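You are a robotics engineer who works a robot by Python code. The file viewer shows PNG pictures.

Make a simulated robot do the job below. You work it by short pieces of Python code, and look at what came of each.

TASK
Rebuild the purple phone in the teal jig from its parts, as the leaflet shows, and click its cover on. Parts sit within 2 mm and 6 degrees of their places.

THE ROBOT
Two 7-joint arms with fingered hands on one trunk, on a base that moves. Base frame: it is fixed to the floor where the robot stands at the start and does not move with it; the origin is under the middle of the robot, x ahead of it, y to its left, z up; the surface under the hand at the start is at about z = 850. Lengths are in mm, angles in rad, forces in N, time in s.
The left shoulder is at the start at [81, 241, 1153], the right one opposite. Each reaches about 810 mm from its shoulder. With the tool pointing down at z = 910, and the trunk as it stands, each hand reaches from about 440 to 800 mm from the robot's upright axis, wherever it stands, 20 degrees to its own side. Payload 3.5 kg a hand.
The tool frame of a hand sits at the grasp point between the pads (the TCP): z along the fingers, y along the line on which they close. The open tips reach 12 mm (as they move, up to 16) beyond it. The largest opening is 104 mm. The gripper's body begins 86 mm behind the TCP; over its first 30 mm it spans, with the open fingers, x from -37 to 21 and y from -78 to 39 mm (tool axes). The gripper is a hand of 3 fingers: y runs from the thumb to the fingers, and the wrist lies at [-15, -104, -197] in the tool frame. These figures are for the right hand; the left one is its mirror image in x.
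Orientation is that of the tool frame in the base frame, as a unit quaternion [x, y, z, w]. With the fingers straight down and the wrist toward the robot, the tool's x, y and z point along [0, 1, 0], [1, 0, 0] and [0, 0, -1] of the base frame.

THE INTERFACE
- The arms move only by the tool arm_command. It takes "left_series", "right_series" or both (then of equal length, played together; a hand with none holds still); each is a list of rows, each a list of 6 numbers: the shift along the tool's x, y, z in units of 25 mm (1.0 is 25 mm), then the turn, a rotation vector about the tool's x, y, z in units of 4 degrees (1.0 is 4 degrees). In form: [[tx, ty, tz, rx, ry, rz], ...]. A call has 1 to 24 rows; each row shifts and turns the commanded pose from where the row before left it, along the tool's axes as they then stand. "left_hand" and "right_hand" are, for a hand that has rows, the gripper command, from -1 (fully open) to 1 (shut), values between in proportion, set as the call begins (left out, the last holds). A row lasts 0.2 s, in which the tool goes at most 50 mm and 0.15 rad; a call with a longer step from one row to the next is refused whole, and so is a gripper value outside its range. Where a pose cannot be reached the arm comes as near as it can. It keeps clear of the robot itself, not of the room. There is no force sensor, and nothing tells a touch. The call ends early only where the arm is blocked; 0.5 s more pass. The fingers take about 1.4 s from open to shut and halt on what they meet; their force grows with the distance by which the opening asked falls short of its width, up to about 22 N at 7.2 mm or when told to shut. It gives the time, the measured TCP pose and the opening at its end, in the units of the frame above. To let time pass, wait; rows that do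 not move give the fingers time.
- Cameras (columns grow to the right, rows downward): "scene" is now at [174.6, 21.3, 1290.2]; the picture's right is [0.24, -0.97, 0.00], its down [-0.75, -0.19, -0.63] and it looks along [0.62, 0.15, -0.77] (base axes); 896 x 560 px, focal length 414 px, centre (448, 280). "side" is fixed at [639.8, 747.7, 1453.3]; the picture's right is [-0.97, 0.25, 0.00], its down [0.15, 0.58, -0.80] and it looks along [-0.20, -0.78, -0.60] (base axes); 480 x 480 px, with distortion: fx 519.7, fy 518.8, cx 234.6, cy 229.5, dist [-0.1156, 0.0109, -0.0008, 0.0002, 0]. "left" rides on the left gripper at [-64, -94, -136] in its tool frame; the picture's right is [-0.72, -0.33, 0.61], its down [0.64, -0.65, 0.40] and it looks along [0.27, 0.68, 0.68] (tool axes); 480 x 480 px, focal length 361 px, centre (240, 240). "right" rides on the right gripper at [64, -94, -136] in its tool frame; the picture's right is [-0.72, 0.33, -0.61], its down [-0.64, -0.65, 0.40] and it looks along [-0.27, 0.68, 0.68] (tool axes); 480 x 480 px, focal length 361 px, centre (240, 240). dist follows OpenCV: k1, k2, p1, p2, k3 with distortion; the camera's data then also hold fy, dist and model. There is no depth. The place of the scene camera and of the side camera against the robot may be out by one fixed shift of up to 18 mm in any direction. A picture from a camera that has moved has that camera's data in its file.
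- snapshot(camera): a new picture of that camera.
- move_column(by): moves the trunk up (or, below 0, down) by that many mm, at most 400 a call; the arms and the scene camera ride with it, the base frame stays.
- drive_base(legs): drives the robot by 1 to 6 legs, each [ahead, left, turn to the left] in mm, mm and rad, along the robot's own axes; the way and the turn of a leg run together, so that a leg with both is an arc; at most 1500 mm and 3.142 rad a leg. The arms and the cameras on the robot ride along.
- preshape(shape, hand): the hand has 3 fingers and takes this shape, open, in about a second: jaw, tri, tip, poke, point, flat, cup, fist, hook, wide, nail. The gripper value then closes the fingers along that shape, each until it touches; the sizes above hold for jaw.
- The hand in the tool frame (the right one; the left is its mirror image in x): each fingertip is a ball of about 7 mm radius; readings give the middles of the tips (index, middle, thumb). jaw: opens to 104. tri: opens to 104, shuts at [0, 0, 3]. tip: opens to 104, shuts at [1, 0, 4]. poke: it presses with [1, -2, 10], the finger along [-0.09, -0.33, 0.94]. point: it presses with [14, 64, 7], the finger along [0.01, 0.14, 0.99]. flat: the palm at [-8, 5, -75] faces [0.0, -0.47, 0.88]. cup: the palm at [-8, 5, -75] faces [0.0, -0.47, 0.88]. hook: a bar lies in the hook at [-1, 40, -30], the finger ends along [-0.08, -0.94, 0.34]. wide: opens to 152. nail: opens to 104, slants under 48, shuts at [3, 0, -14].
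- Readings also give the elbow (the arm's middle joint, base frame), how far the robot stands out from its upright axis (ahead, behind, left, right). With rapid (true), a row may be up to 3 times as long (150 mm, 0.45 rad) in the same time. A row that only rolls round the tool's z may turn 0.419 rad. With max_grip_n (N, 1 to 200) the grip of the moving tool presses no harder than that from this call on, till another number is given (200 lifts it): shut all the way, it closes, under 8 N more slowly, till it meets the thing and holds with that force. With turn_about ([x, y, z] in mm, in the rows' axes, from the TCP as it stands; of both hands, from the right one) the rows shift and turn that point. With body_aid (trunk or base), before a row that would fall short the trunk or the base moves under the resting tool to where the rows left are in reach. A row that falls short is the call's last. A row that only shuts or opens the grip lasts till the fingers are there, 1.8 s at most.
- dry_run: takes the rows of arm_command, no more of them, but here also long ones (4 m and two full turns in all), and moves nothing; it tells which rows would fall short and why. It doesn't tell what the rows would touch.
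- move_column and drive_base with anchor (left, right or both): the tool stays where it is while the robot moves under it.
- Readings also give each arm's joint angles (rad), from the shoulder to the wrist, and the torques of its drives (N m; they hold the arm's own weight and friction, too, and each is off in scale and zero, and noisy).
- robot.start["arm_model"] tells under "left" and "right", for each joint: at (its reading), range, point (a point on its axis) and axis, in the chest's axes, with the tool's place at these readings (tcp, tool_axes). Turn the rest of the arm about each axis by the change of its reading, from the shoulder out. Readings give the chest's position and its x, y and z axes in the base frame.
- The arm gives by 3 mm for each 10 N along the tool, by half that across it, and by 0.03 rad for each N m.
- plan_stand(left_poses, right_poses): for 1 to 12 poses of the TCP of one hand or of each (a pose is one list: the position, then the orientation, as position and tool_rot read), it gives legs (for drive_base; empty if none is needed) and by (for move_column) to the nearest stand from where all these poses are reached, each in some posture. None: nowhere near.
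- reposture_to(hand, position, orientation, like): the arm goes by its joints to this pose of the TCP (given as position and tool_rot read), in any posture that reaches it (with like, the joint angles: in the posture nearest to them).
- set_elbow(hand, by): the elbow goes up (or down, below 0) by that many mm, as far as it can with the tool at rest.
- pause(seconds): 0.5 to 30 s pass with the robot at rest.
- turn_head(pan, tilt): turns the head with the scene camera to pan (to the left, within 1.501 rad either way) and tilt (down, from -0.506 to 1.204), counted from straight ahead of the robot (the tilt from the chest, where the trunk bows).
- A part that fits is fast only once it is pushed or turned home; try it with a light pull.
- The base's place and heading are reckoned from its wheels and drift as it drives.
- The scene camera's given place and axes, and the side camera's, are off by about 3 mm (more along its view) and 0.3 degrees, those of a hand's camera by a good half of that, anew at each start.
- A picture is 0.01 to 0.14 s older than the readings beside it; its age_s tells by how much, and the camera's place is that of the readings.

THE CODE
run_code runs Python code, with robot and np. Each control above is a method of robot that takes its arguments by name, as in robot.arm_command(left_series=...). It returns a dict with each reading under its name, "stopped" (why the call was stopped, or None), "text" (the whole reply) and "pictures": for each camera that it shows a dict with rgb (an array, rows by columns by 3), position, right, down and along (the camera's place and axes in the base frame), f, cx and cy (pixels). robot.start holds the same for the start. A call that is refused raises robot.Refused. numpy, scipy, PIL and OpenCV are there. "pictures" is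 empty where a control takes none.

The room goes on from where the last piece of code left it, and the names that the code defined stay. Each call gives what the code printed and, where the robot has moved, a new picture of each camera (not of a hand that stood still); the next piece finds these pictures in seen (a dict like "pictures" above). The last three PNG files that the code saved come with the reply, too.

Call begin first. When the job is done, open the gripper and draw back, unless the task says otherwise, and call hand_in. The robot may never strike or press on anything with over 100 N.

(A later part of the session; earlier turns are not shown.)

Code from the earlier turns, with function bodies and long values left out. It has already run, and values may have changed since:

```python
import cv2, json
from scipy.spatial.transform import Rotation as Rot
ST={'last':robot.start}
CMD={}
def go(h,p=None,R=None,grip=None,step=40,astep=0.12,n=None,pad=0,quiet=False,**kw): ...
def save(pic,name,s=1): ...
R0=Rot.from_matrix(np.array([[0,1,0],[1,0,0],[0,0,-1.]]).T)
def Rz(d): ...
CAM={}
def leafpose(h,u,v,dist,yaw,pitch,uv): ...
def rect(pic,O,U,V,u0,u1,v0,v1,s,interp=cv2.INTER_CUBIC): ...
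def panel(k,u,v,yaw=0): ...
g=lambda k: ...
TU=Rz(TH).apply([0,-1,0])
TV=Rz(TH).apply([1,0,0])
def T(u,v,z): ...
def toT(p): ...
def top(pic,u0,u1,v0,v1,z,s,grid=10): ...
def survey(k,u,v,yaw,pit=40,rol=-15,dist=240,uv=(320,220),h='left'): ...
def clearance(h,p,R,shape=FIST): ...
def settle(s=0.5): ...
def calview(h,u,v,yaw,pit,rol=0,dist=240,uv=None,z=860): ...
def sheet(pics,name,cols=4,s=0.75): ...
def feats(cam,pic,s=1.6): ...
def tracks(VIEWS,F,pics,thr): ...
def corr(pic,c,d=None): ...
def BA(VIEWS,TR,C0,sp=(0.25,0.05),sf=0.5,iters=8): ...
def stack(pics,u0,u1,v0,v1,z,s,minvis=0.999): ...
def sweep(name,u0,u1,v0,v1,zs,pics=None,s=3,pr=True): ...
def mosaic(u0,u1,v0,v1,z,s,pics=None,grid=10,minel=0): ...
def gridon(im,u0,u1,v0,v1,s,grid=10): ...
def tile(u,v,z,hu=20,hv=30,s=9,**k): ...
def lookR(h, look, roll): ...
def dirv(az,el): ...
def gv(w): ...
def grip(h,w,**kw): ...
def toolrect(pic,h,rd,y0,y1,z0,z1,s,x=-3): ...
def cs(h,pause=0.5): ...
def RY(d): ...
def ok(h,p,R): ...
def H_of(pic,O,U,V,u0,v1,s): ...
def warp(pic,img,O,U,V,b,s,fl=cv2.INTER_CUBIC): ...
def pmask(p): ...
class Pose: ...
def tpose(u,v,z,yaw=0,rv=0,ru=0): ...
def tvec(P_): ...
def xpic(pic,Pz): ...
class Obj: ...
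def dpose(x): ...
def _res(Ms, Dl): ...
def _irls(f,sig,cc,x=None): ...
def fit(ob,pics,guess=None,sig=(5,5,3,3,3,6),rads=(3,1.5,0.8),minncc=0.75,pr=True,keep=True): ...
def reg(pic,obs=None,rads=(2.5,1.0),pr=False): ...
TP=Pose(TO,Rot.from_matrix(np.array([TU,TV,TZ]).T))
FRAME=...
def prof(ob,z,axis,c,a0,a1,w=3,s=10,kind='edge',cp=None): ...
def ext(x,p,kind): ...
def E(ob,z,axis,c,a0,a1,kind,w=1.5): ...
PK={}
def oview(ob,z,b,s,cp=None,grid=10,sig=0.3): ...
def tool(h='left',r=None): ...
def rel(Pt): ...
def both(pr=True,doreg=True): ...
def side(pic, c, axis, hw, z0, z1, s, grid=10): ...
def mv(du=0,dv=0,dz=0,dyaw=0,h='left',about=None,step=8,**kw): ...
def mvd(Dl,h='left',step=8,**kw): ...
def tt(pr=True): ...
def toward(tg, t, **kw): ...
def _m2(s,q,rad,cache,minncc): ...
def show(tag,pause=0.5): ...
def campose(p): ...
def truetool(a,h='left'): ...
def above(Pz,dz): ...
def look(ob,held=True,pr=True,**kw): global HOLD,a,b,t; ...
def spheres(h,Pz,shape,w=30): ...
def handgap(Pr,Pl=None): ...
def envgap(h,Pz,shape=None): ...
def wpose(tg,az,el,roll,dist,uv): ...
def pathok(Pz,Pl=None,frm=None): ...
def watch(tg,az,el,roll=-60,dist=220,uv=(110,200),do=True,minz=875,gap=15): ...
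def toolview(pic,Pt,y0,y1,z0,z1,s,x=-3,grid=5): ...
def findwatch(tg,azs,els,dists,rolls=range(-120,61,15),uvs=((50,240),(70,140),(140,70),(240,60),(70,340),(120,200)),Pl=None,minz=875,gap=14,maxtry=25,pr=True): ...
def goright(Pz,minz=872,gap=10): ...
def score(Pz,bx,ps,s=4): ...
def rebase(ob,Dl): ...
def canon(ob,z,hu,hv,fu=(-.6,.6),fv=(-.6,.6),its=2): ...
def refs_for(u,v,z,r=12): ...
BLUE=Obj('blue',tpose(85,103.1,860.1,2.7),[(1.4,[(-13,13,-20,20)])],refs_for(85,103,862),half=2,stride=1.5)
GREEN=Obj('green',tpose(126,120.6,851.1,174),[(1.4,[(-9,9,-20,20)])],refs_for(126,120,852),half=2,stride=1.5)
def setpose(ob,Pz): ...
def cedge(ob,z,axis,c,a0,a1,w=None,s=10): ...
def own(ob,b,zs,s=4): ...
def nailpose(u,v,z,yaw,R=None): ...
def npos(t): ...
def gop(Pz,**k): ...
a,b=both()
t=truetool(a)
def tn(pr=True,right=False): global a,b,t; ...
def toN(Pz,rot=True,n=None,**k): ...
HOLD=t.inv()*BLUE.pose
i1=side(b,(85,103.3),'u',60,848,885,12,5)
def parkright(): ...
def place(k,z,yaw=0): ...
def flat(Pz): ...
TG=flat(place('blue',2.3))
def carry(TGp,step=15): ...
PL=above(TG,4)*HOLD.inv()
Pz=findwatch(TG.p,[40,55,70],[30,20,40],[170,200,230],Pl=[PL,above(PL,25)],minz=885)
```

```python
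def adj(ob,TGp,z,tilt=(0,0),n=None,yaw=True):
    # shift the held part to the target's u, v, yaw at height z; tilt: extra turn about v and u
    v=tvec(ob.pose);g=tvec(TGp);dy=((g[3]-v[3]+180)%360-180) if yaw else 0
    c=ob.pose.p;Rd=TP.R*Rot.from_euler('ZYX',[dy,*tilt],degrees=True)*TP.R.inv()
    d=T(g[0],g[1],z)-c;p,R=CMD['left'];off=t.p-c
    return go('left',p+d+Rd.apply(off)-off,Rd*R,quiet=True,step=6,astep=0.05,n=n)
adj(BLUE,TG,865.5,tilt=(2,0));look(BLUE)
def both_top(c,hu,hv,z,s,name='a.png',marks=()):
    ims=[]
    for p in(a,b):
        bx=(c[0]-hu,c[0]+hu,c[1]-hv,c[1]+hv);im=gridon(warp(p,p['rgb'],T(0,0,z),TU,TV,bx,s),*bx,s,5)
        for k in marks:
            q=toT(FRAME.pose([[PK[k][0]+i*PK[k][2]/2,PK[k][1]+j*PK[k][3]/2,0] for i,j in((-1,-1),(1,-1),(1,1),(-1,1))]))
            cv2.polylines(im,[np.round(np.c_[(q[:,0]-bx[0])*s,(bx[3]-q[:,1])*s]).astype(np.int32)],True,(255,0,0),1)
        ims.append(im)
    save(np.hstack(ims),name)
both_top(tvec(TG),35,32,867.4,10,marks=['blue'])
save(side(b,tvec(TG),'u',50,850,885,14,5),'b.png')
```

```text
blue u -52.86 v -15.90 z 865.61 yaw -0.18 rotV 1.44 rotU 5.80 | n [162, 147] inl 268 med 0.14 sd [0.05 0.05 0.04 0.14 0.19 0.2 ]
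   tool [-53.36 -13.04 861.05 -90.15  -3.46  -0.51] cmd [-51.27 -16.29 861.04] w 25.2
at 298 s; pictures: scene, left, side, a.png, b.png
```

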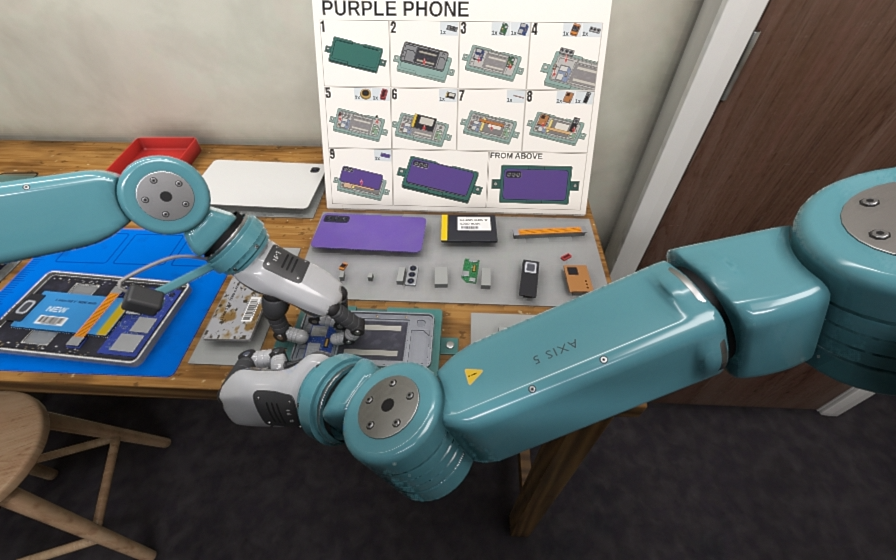

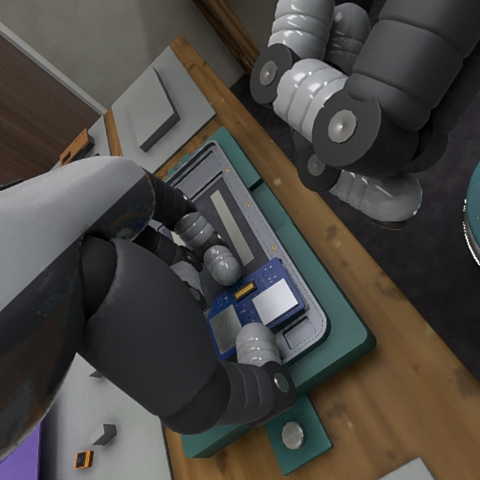

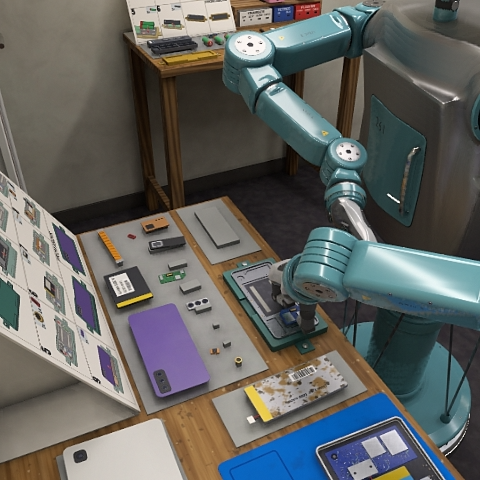

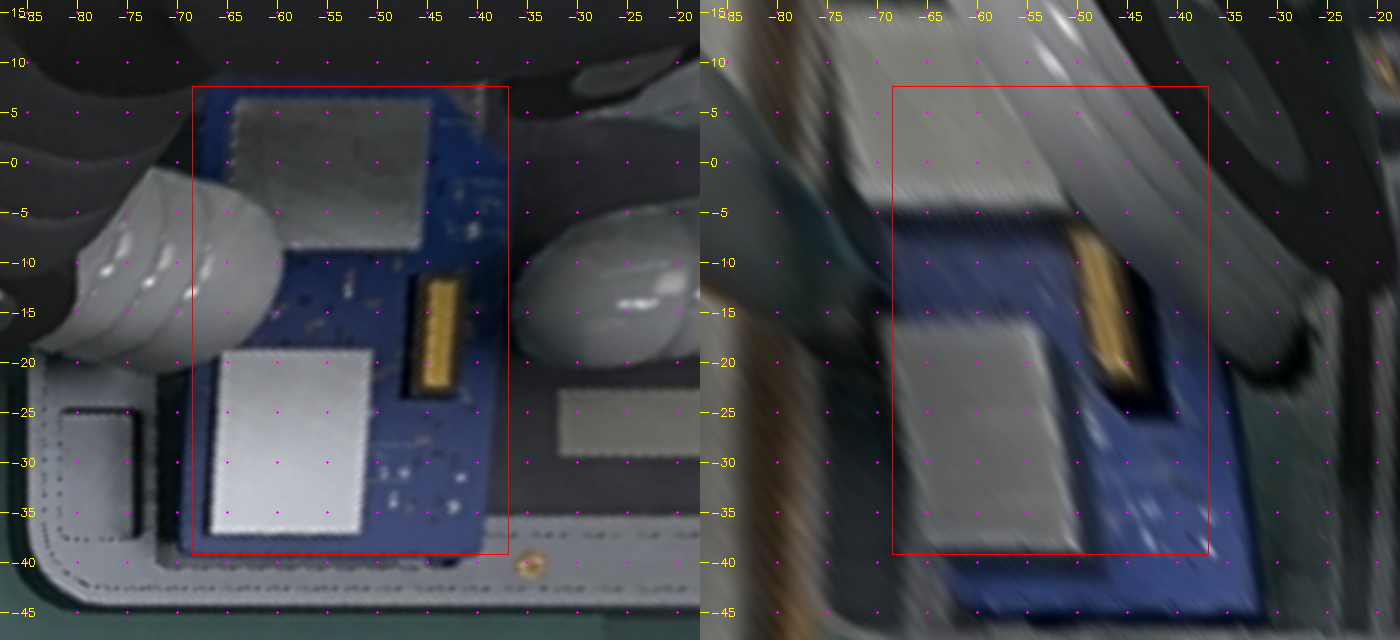

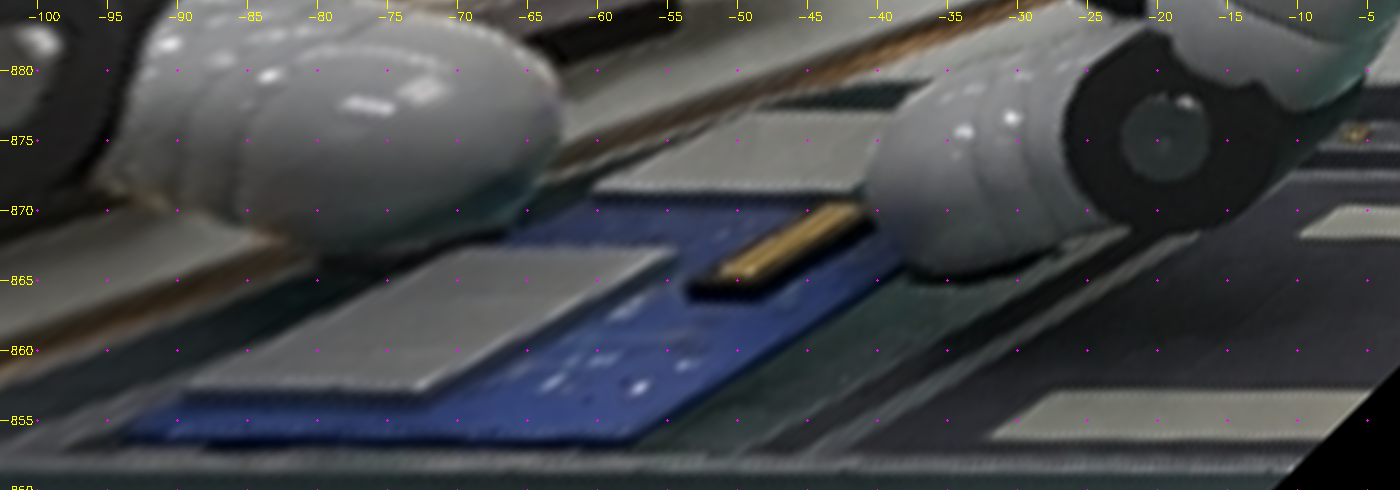

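```python
adj(BLUE,TG,862.0,n=1,yaw=False);look(BLUE)
save(side(b,tvec(TG),'u',50,850,885,14,5),'b.png')
```

```text
blue u -52.91 v -15.95 z 862.08 yaw 0.03 rotV 1.68 rotU 5.84 | n [162, 125] inl 254 med 0.12 sd [0.05 0.05 0.03 0.15 0.2  0.21]
   tool [-53.36 -13.05 857.43 -90.15  -3.48  -0.55] cmd [-51.06 -16.21 857.43] w 25.2
at 299 s; pictures: scene, left, side, b.png
```

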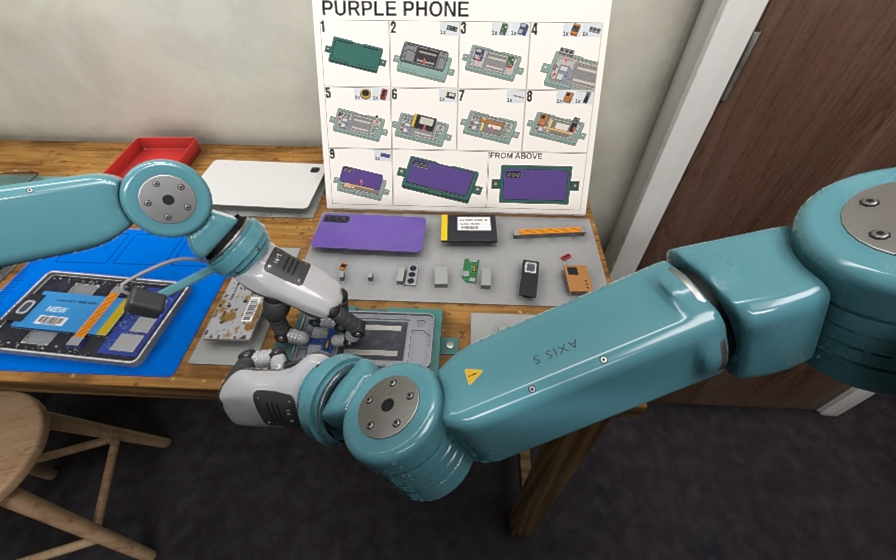

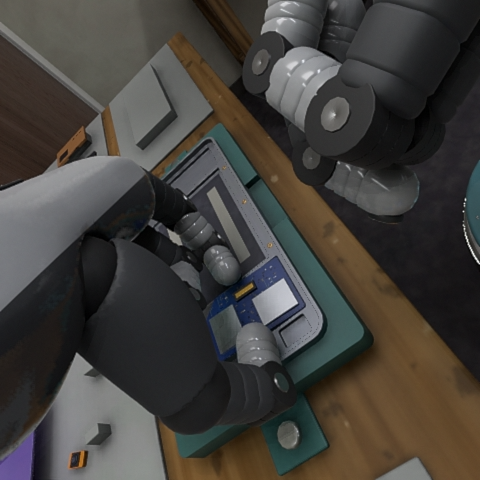

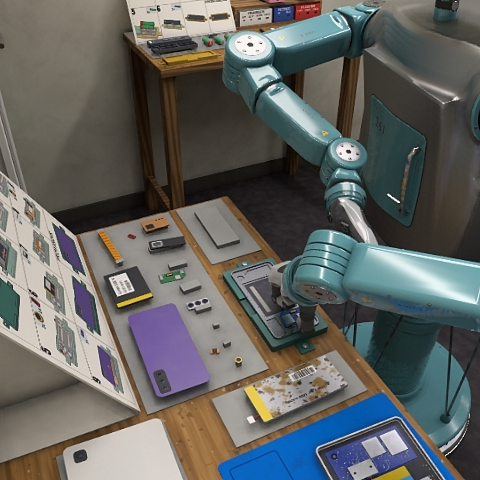

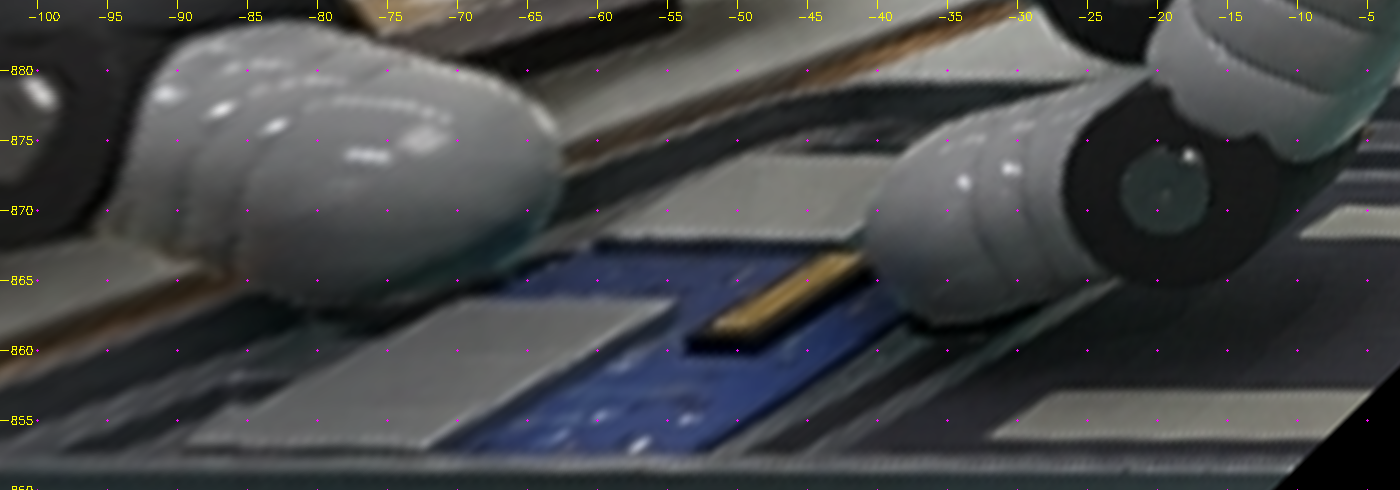

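```python
mv(du=0.25,dv=0.1,dz=-1.3,n=1);look(BLUE)
grip('left',31)
BLUE.pose=TG;look(BLUE,held=False)
both_top(tvec(TG),35,32,860,10,marks=['blue'])
```

```text
blue u -52.18 v -15.90 z 861.54 yaw -0.49 rotV 1.71 rotU 4.03 | n [165, 134] inl 260 med 0.13 sd [0.04 0.05 0.03 0.15 0.2  0.19]
   tool [-52.55 -12.93 856.58 -90.17  -3.15  -0.43] cmd [-50.81 -16.11 856.13] w 25.3
blue u -53.20 v -15.74 z 858.43 yaw -0.30 rotV 0.48 rotU 0.34 | n [182, 115] inl 268 med 0.08 sd [0.04 0.05 0.02 0.09 0.15 0.16]
   tool [-51.95 -13.4  857.42 -90.11  -3.08  -0.64] cmd [-50.81 -16.11 856.13] w 31.3
at 302 s; pictures: scene, left, side, a.png
```

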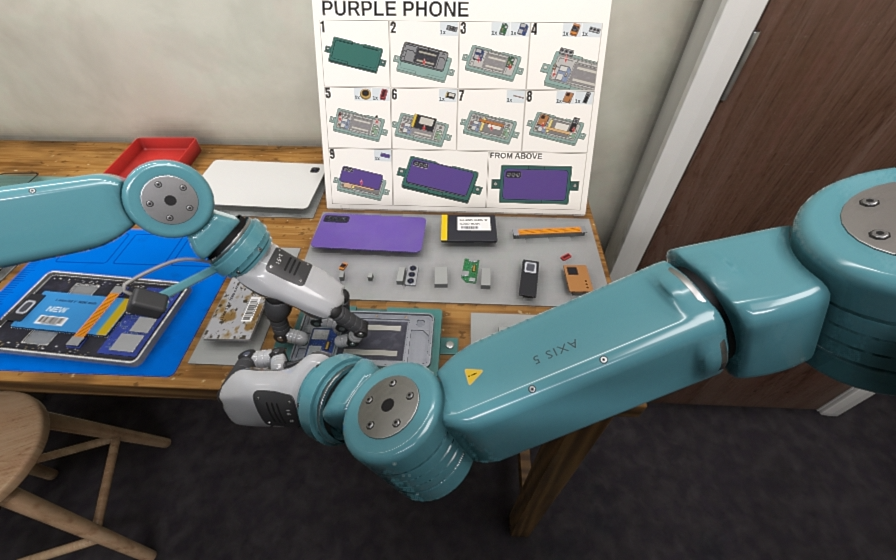

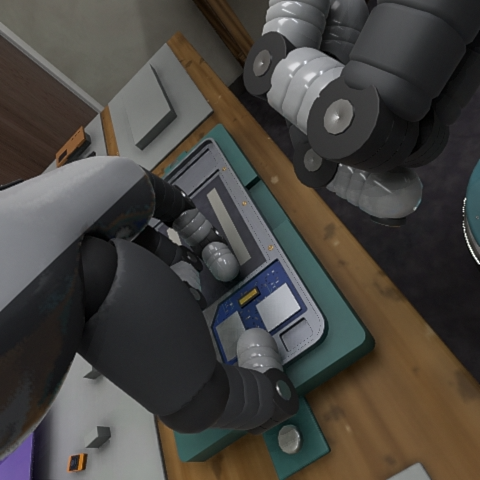

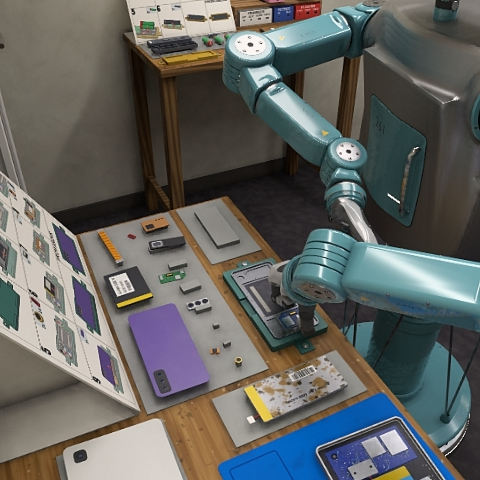

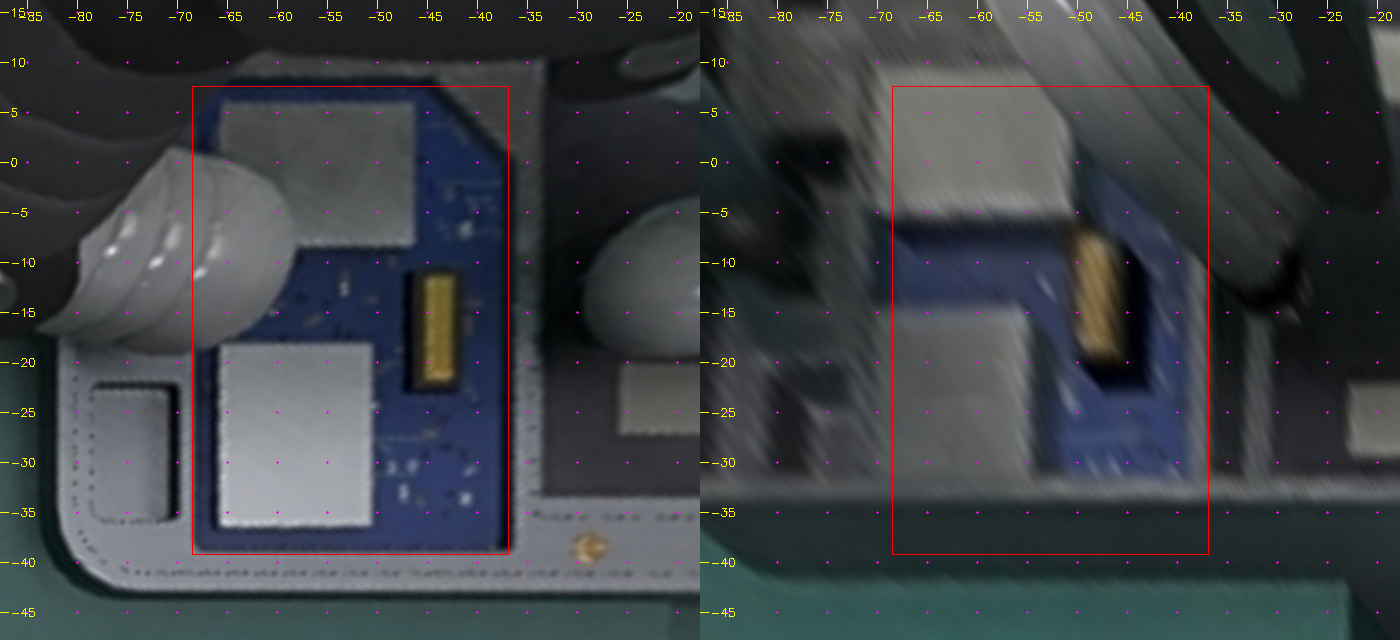

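```python
mv(dz=35,step=8)
a,b=both(pr=False);fit(FRAME,[a,b]);fit(BLUE,[a,b])
def inframe(ob,k=None):
    q=FRAME.pose.inv()*ob.pose;e=q.R.as_euler('ZYX',degrees=True)
    print(ob.name,'in frame',q.p,'ypr',e,'' if k is None else 'off %s'%(q.p[:2]-PK[k][:2]))
inframe(BLUE,'blue')
parkright();go('right',[500,-300,1010],R0,quiet=True)
gp=toT(GREEN.pose([0,-10.5,0]));print(gp)
GP=nailpose(gp[0],gp[1],851.5,83.4)
gop(nailpose(60,60,930,-10));gop(above(GP,70))
grip('left',25)
gop(above(GP,18),step=15);tn()
fit(GREEN,[a],keep=False,sig=(3,3,.3,.5,.5,5))
print(ST['last']['left_elbow'],ST['last']['left_joint angles'])
```

```text
frame u -1.28 v -5.26 z 855.83 yaw -0.01 rotV -0.01 rotU 0.04 | n [380, 120] inl 457 med 0.08 sd [0.04 0.03 0.02 0.06 0.05 0.06]
blue u -53.09 v -15.83 z 858.46 yaw -0.17 rotV 0.62 rotU 0.20 | n [190, 145] inl 296 med 0.08 sd [0.04 0.04 0.02 0.1  0.15 0.17]
blue in frame [-51.81 -10.58   2.64] ypr [-0.16  0.62  0.16] off [-0.4  -0.07]
[126.68 130.52 851.1 ]
nail [127.99 132.35 869.57  83.22  -0.25   0.06] cmd [126.68 130.52 869.5 ] w 25.6
green u 125.47 v 120.24 z 851.18 yaw 173.32 rotV 0.20 rotU 0.14 | n [124] inl 106 med 0.12 sd [0.21 0.15 0.28 0.36 0.44 0.38]
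[367.1, 154.1, 1110.3] [1.585, -0.197, -1.693, 0.588, 1.133, -1.881, 2.398]
at 319 s; pictures: scene, right, left, side
```

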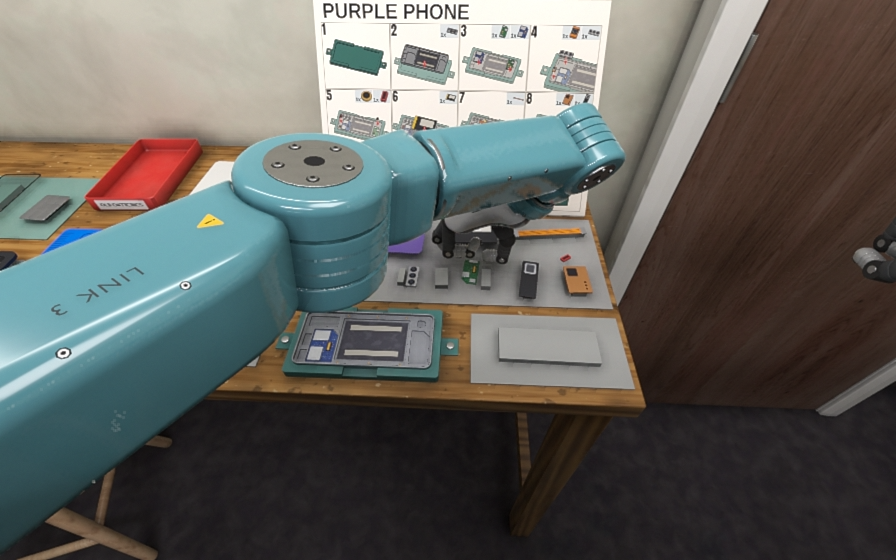

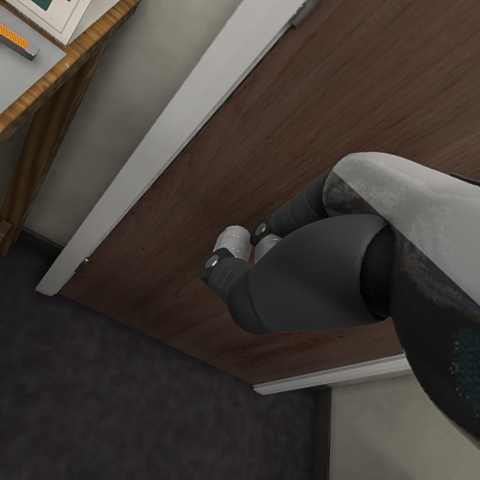

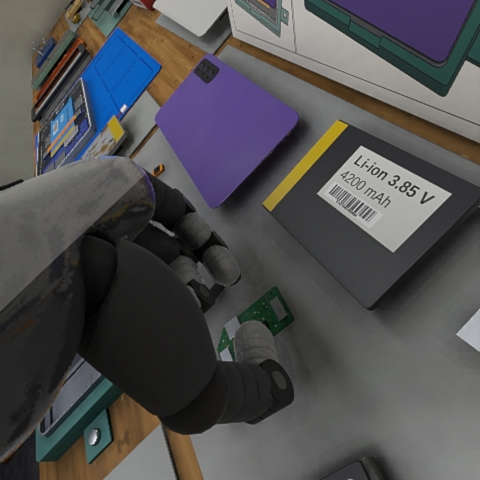

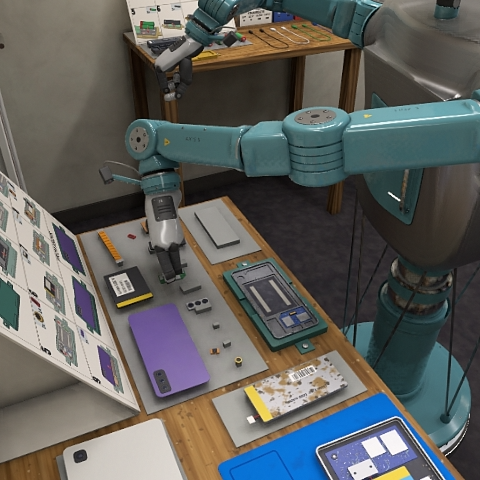

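```python
gp=toT(GREEN.pose([0,-13,0]));GP=nailpose(gp[0],gp[1],851.5,83.4)
toN(above(GP,5));tn()
toN(above(GP,-1.0),rot=False,n=1);tn()
grip('left',0,max_grip_n=5);tn();print(ST['last']['left_fingertips'])
fit(GREEN,[a],sig=(3,3,.5,2,2,5));HOLD=t.inv()*GREEN.pose;print(HOLD.p)
save(a['rgb'][200:420,150:370],'a.png',4)
```

```text
nail [126.74 132.65 856.69  83.24   0.18  -0.23] cmd [125.67 131.18 856.43] w 25.6
nail [127.18 132.95 851.8   83.27   0.11  -0.12] cmd [125.9  131.54 850.24] w 25.3
nail [127.17 132.86 851.84  83.31   0.05  -0.05] cmd [125.9  131.54 850.24] w 17.7
[[-2.1, 16.0, -14.0], [8.6, -3.6, -55.5], [-3.1, -17.5, -15.2]]
green u 125.99 v 120.47 z 851.13 yaw 174.34 rotV 0.38 rotU 0.04 | n [91] inl 81 med 0.07 sd [0.37 0.28 0.47 0.86 0.92 0.77]
[ 9.85  0.53 -5.28]
at 323 s; pictures: scene, left, side, a.png
```

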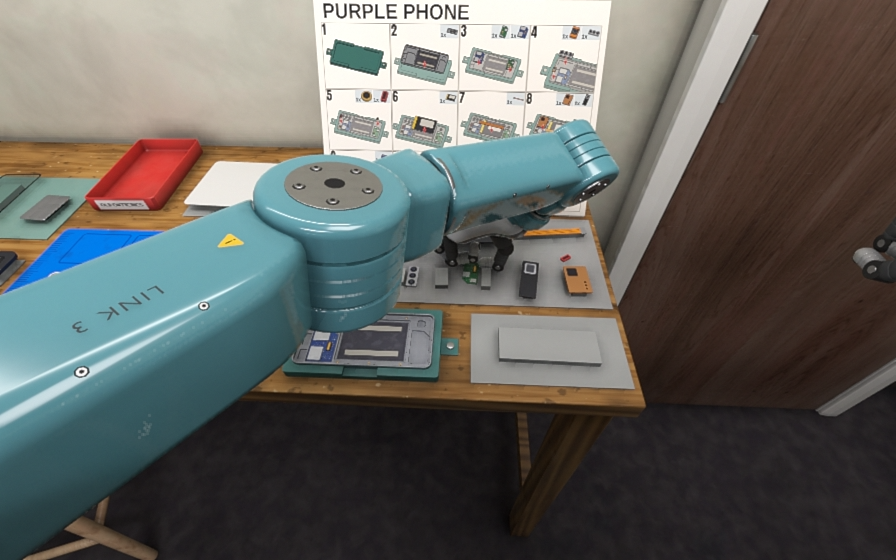

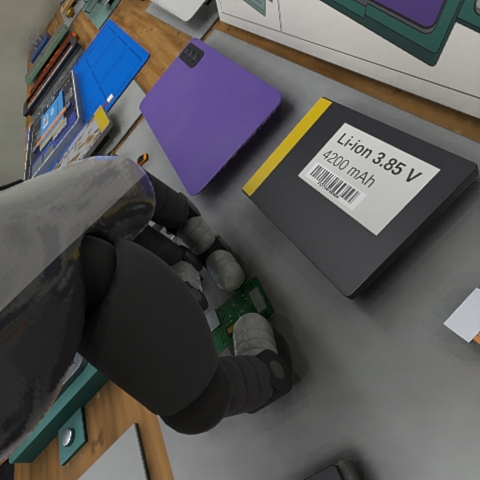

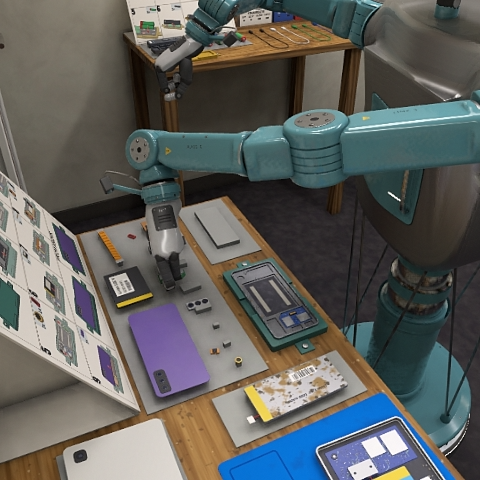

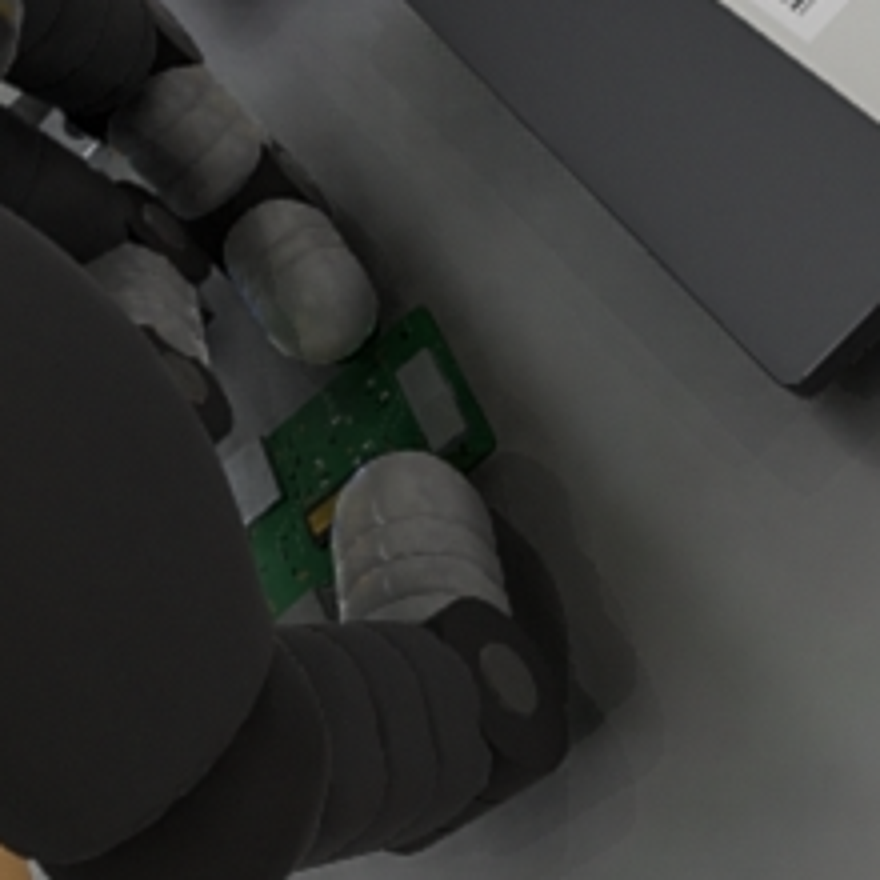

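```python
mv(dz=2.3,n=1)
mv(du=1.4,dv=14,step=4)
tn();fit(GREEN,[a],guess=t*HOLD,sig=(3,3,1,2,4,5))
mv(dz=-1.5,n=1)
grip('left',25);mv(dz=5,n=1);tn();fit(GREEN,[a],sig=(3,3,.5,2,4,5))
v_=tvec(GREEN.pose);gp=toT(GREEN.pose([0,-0.5,0]));GP=nailpose(gp[0],gp[1],851.8,(v_[3]-90)%360);print(gp)
toN(above(GP,4));tn();fit(GREEN,[a],sig=(3,3,.5,1,1,5))
```

```text
nail [128.11 140.42 852.85  83.26   0.13  -0.08] cmd [127.3  145.54 852.54] w 17.0
green u 127.28 v 128.20 z 852.51 yaw 174.61 rotV 0.29 rotU 2.51 | n [97] inl 86 med 0.09 sd [0.68 0.47 0.85 0.95 1.17 0.73]
nail [127.61 141.17 856.76  83.29   0.07  -0.08] cmd [127.3  145.54 856.04] w 25.9
green u 127.98 v 128.60 z 852.29 yaw 174.11 rotV 0.84 rotU -0.35 | n [116] inl 102 med 0.08 sd [0.36 0.24 0.47 0.69 0.93 0.58]
[128.03 129.1  852.29]
nail [128.25 128.33 855.78  84.29   0.06   0.04] cmd [127.72 133.47 855.08] w 25.5
green u 127.92 v 128.46 z 852.27 yaw 172.95 rotV 0.75 rotU -1.13 | n [159] inl 142 med 0.11 sd [0.33 0.22 0.43 0.47 0.57 0.4 ]
at 329 s; pictures: scene, left, side
```

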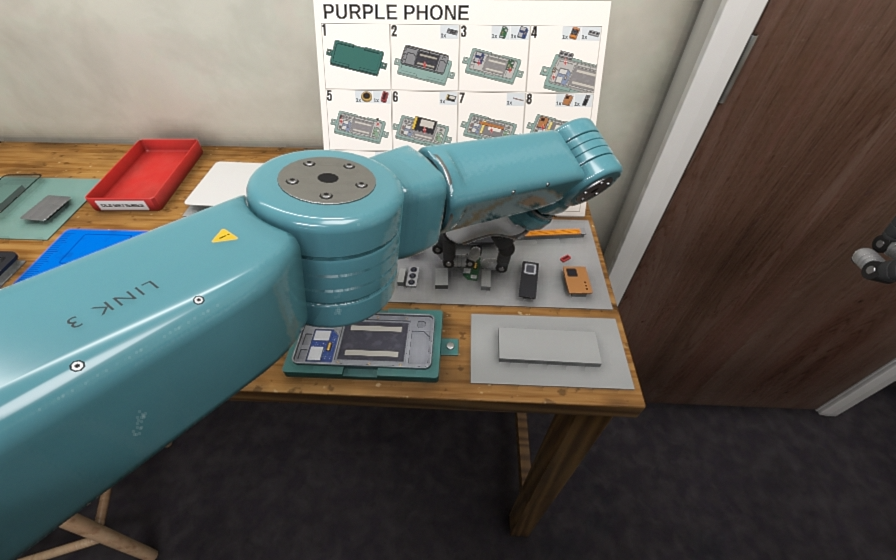

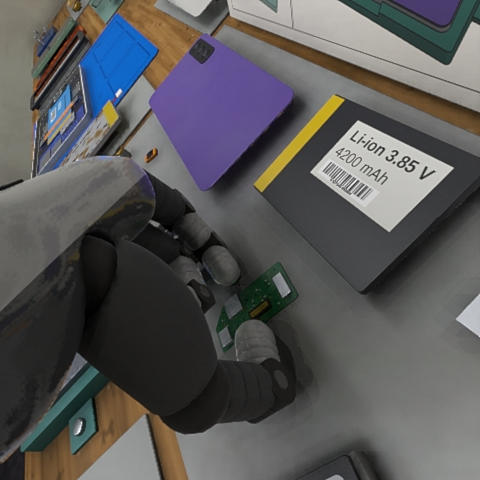

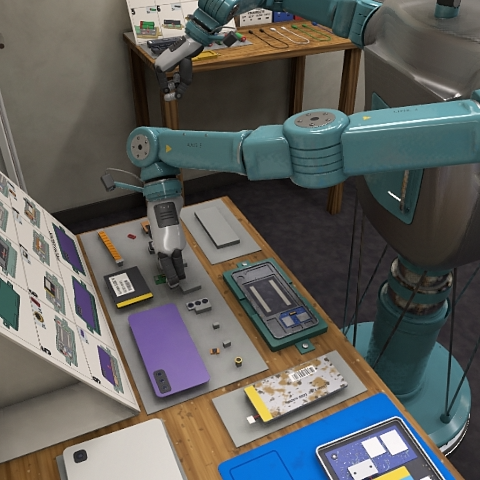

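```python
KNOWN=set(robot.start.keys())
def upd(r):
    ST['last']=r
    if r.get('stopped'): print('STOPPED:',r['stopped'])
    ex=[l for l in r['text'].split('\n') if l.split(':')[0] not in KNOWN and 'joints allow' not in l]
    if ex: print('NOTE',ex)
    return r
GREEN.pose=tpose(127.5,128.6,851.1,173.8)
GP=nailpose(127.9,132.5,851.8,84)
toN(above(GP,3.5),rot=False,n=1);tn();toN(above(GP,-1),rot=False,n=1);tn()
grip('left',0,max_grip_n=5);mv(dz=1.8,n=1);mv(du=0.5,dv=5,n=2);mv(dz=-1.2,n=1)
grip('left',25);mv(dz=4,n=1);tn()
fit(GREEN,[a],guess=tpose(128,133.5,851.1,174),sig=(3,3,.1,.3,.3,5))
```

```text
nail [128.06 132.46 854.71  84.24   0.07   0.02] cmd [127.37 137.64 854.6 ] w 25.6
nail [124.68 132.61 851.88  84.29   0.04   0.2 ] cmd [127.2  137.68 850.7 ] w 25.0
nail [127.89 137.81 854.91  84.28   0.16   0.11] cmd [127.7  142.68 855.3 ] w 25.3
green u 128.19 v 133.36 z 851.10 yaw 174.60 rotV 0.03 rotU -0.06 | n [139] inl 119 med 0.10 sd [0.1  0.08 0.1  0.27 0.28 0.36]
at 337 s; pictures: scene, left, side
```

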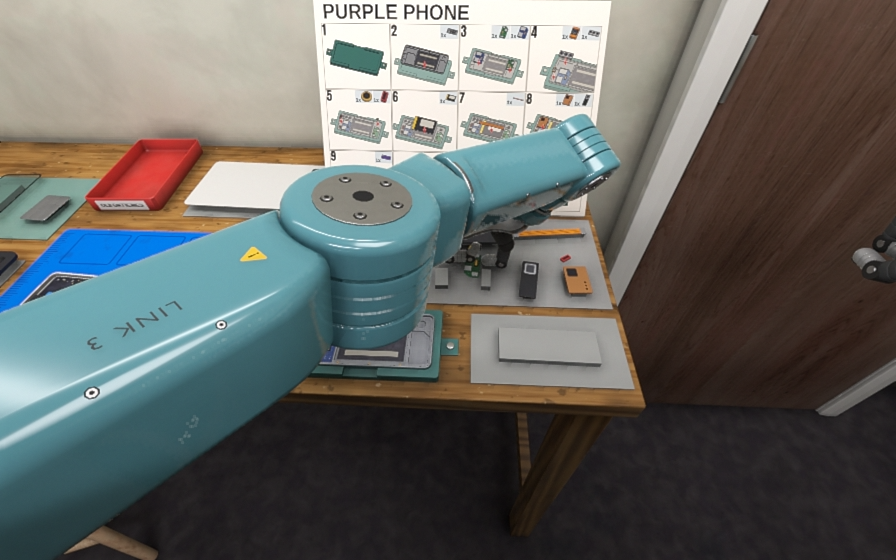

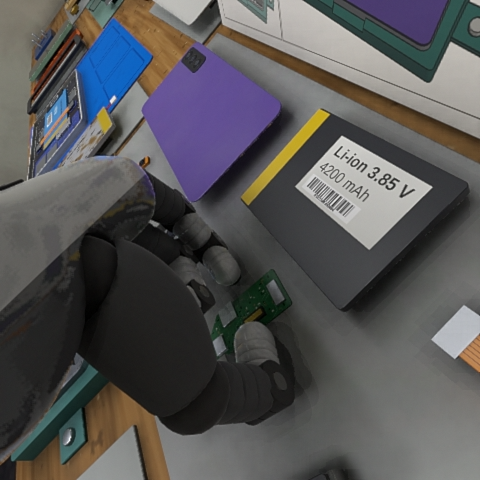

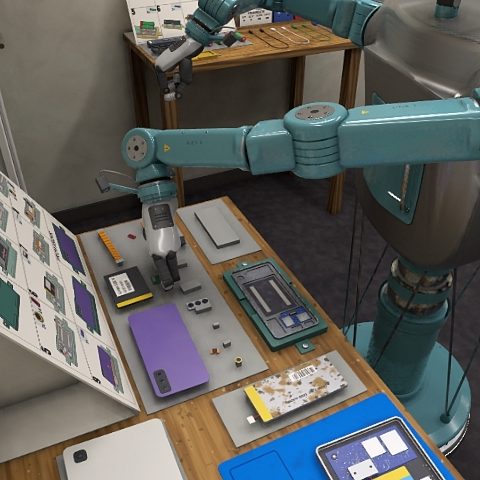

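```python
print(ST['last']['chest position'],ST['last']['chest axes'],ST['last']['left_joint angles'],ST['last']['trunk travel left (down, up)'])
GP=nailpose(128.2,133.2,851.8,84.5)
toN(above(GP,3),rot=False,n=1);tn();toN(above(GP,-1),rot=False,n=1);tn()
grip('left',0,max_grip_n=5);tn();fit(GREEN,[a],sig=(3,3,.1,.3,.3,5));HOLD=t.inv()*GREEN.pose;print(HOLD.p)
mv(dz=8,n=1);tn();fit(GREEN,[a],guess=t*HOLD,sig=(1,1,.7,5,2,3));HOLD=t.inv()*GREEN.pose;print(HOLD.p)
```

```text
[59.7, 0.8, 1161.2] [[0.9862, 0.0, -0.1656], [0.0, 1.0, 0.0], [0.1656, 0.0, 0.9862]] [1.541, -0.316, -1.7, 0.318, 1.094, -1.808, 2.285] [-255.0, 499.0]
nail [128.39 133.01 855.26  84.25   0.07   0.02] cmd [128.01 138.07 855.18] w 25.3
nail [128.12 132.97 851.87  84.28   0.07   0.19] cmd [127.82 138.27 850.72] w 25.1
nail [128.37 132.94 851.65  84.24   0.07   0.15] cmd [127.82 138.27 850.72] w 17.4
green u 128.90 v 133.28 z 851.09 yaw 174.95 rotV 0.10 rotU -0.17 | n [135] inl 118 med 0.13 sd [0.1  0.08 0.1  0.26 0.28 0.34]
[-3.    0.3  -5.45]
nail [127.75 133.4  859.53  84.24   0.01  -0.01] cmd [127.82 138.27 858.72] w 16.9
green u 128.63 v 133.79 z 859.15 yaw 175.33 rotV 2.27 rotU 3.14 | n [114] inl 107 med 0.13 sd [0.4  0.27 0.53 0.74 0.82 0.56]
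[-3.08 -0.04 -5.62]
at 342 s; pictures: scene, left, side
```

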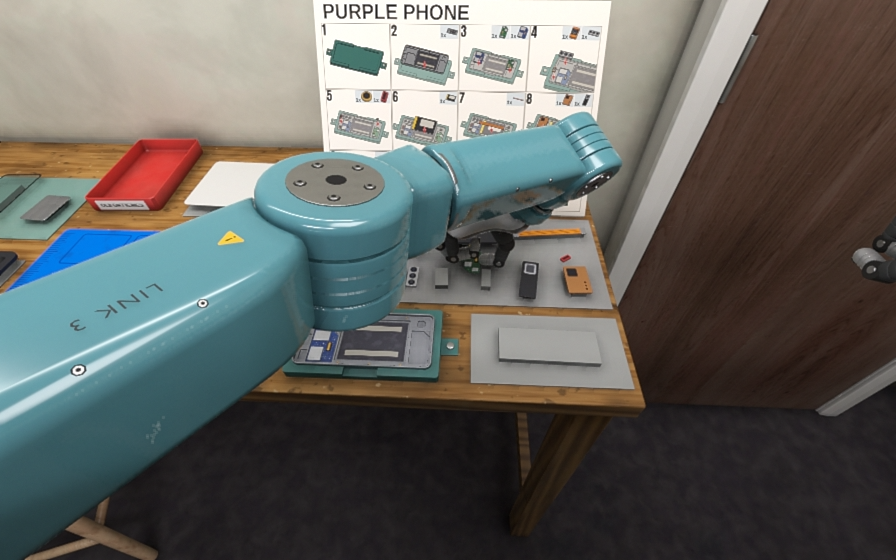

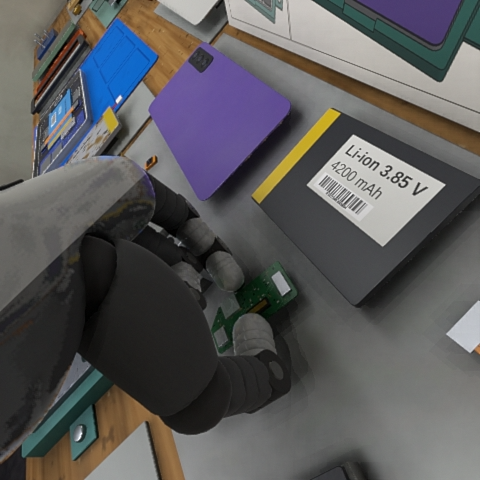

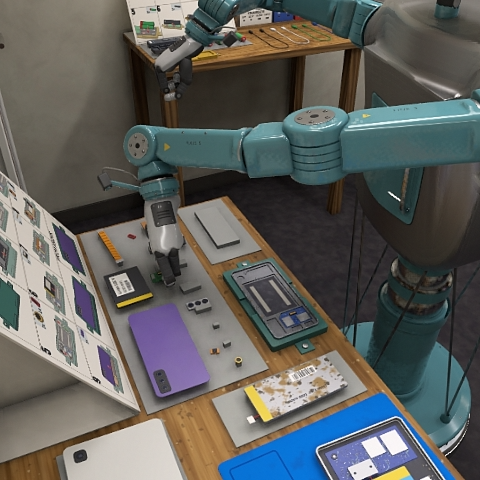

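```python
def sync():
    CMD['left']=(t.p.copy(),CMD['left'][1])
sync()
mv(dv=-10,dz=22,step=6)
gop(nailpose(110,100,885,0),step=10,astep=0.07);tn()
fit(GREEN,[a],guess=t*HOLD,sig=(1,1,.7,5,2,3));HOLD=t.inv()*GREEN.pose;print(HOLD.p)
gop(nailpose(90,80,885,-91),step=10,astep=0.07);tn()
fit(GREEN,[a],guess=t*HOLD,sig=(1,1,.7,5,2,3));HOLD=t.inv()*GREEN.pose;print(HOLD.p)
TG=flat(place('green',2.6));print(TG)
```

```text
nail [108.56  98.57 885.14  -0.09   0.1    0.29] cmd [110. 100. 885.] w 17.3
green u 109.21 v 97.10 z 885.05 yaw 90.55 rotV -0.42 rotU 4.96 | n [148] inl 142 med 0.10 sd [0.4  0.2  0.48 0.73 0.72 0.53]
[-3.25 -0.67 -5.92]
nail [ 88.12  80.13 885.75 -91.08   0.29   0.04] cmd [ 90.  80. 885.] w 16.2
green u 86.56 v 79.47 z 884.98 yaw -2.78 rotV 1.84 rotU 9.76 | n [137] inl 126 med 0.08 sd [0.38 0.2  0.5  0.93 0.74 0.61]
[-3.29 -0.75 -5.23]
u 64.87 v -13.45 z 858.43 yaw -0.01 rotV 0.00 rotU 0.00
at 354 s; pictures: scene, left, side
```

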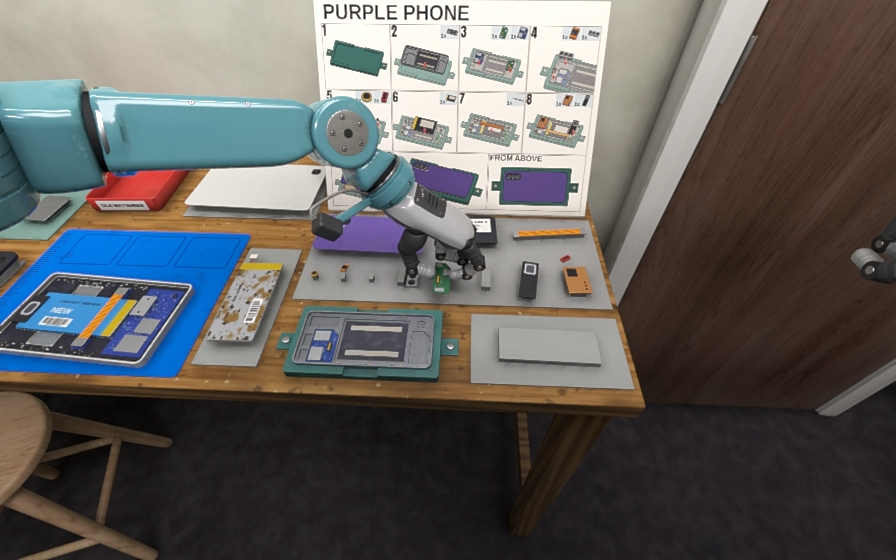

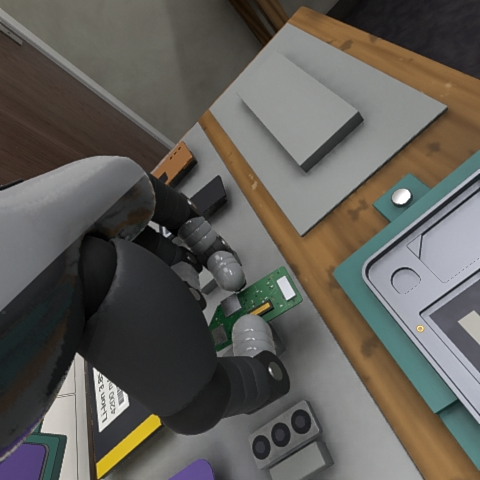

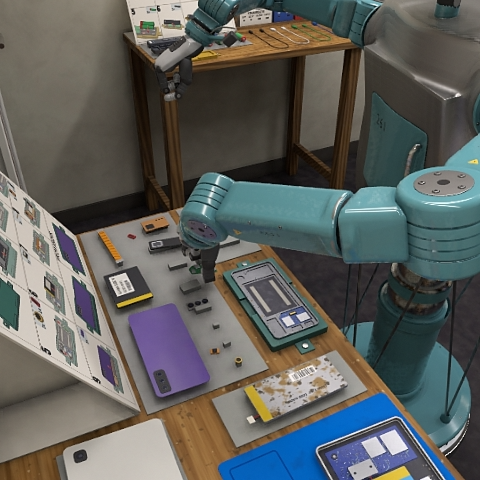

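```python
sync()
g=tvec(TG)
TGh=tpose(g[0],g[1],876,g[3],-5,4)
carry(TGh,step=8);tn();fit(GREEN,[a],guess=t*HOLD,sig=(1,1,.7,5,2,3));HOLD=t.inv()*GREEN.pose
PL=above(TGh,-12)*HOLD.inv()
goright(Pose(T(250,10,1000),Rz(40)*R0))
Pz=findwatch(TG.p,[25,40,55],[35,45],[180,210,240],uvs=((80,240),(90,150),(150,90),(120,200),(110,330)),Pl=[PL,above(PL,25)],minz=885)
goright(Pz)
look(GREEN)
```

```text
nail [ 65.37 -12.83 875.47 -89.28  -5.61   6.65] cmd [ 66.3  -12.6  876.88] w 17.1
green u 64.09 v -13.32 z 874.52 yaw 1.66 rotV -7.38 rotU 5.70 | n [134] inl 126 med 0.06 sd [0.37 0.17 0.48 1.02 0.88 0.63]
view (25, 35, -120, 240, (110, 330)) [ 52.01 -59.42 933.45] gap 25
green u 65.30 v -12.52 z 874.34 yaw 3.09 rotV -5.87 rotU 8.32 | n [120, 148] inl 235 med 0.11 sd [0.05 0.06 0.05 0.2  0.49 0.22]
   tool [ 65.85 -10.4  870.   -89.3   -5.59   6.67] cmd [ 66.16 -10.65 870.59] w 16.6
at 364 s; pictures: scene, right, left, side
```

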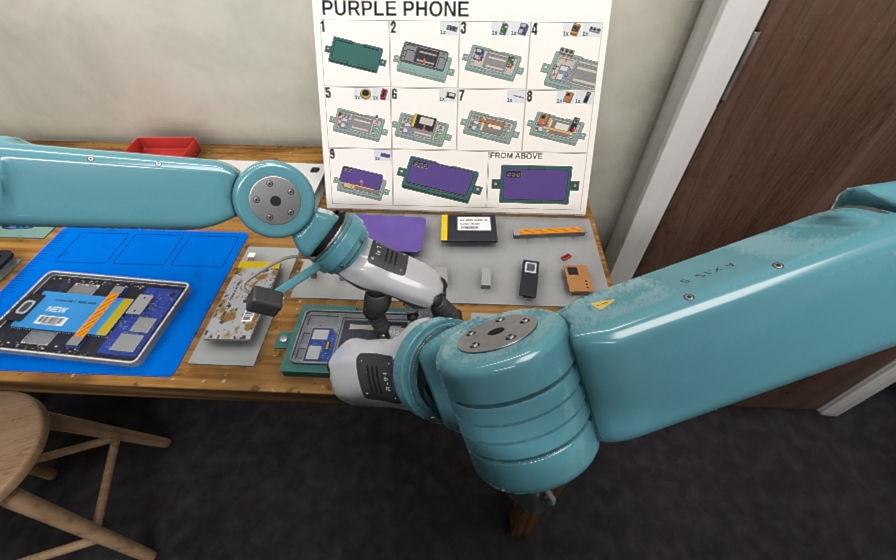

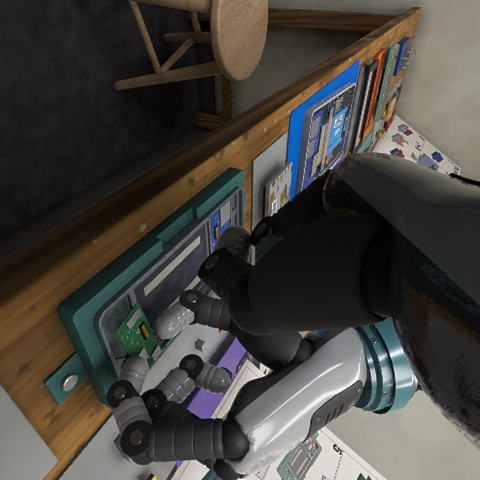

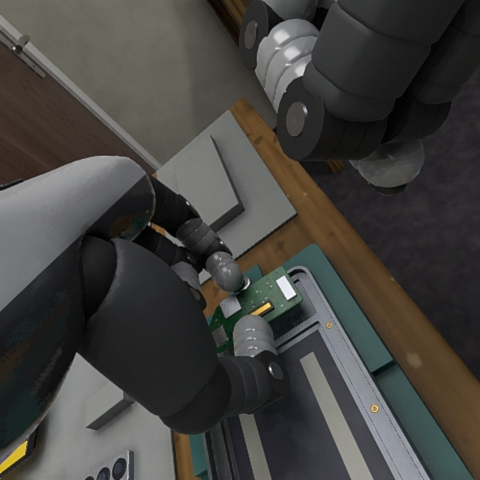

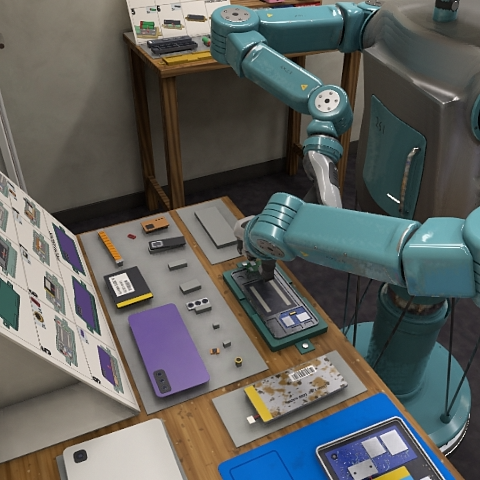

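```python
TG2=tpose(g[0],g[1],g[2],-0.6)
adj(GREEN,TG2,866.5,tilt=(0,-2));look(GREEN)
adj(GREEN,TG2,863.0,n=1);look(GREEN)
both_top(tvec(TG),30,32,864.8,11,marks=['green'])
save(side(b,tvec(TG),'u',45,850,885,14,5),'b.png')
```

```text
green u 64.91 v -13.68 z 866.26 yaw -0.25 rotV -5.69 rotU 6.43 | n [125, 142] inl 231 med 0.12 sd [0.06 0.05 0.05 0.2  0.5  0.22]
   tool [ 65.58 -11.78 861.86 -92.85  -7.58   6.77] cmd [ 65.85 -11.77 862.68] w 16.6
green u 65.01 v -12.78 z 862.66 yaw -2.54 rotV -4.13 rotU 6.94 | n [120, 148] inl 240 med 0.11 sd [0.06 0.06 0.05 0.2  0.52 0.22]
   tool [ 65.52 -11.26 858.27 -93.27  -7.66   6.21] cmd [ 65.81 -11.54 859.42] w 16.4
at 367 s; pictures: scene, left, side, a.png, b.png
```

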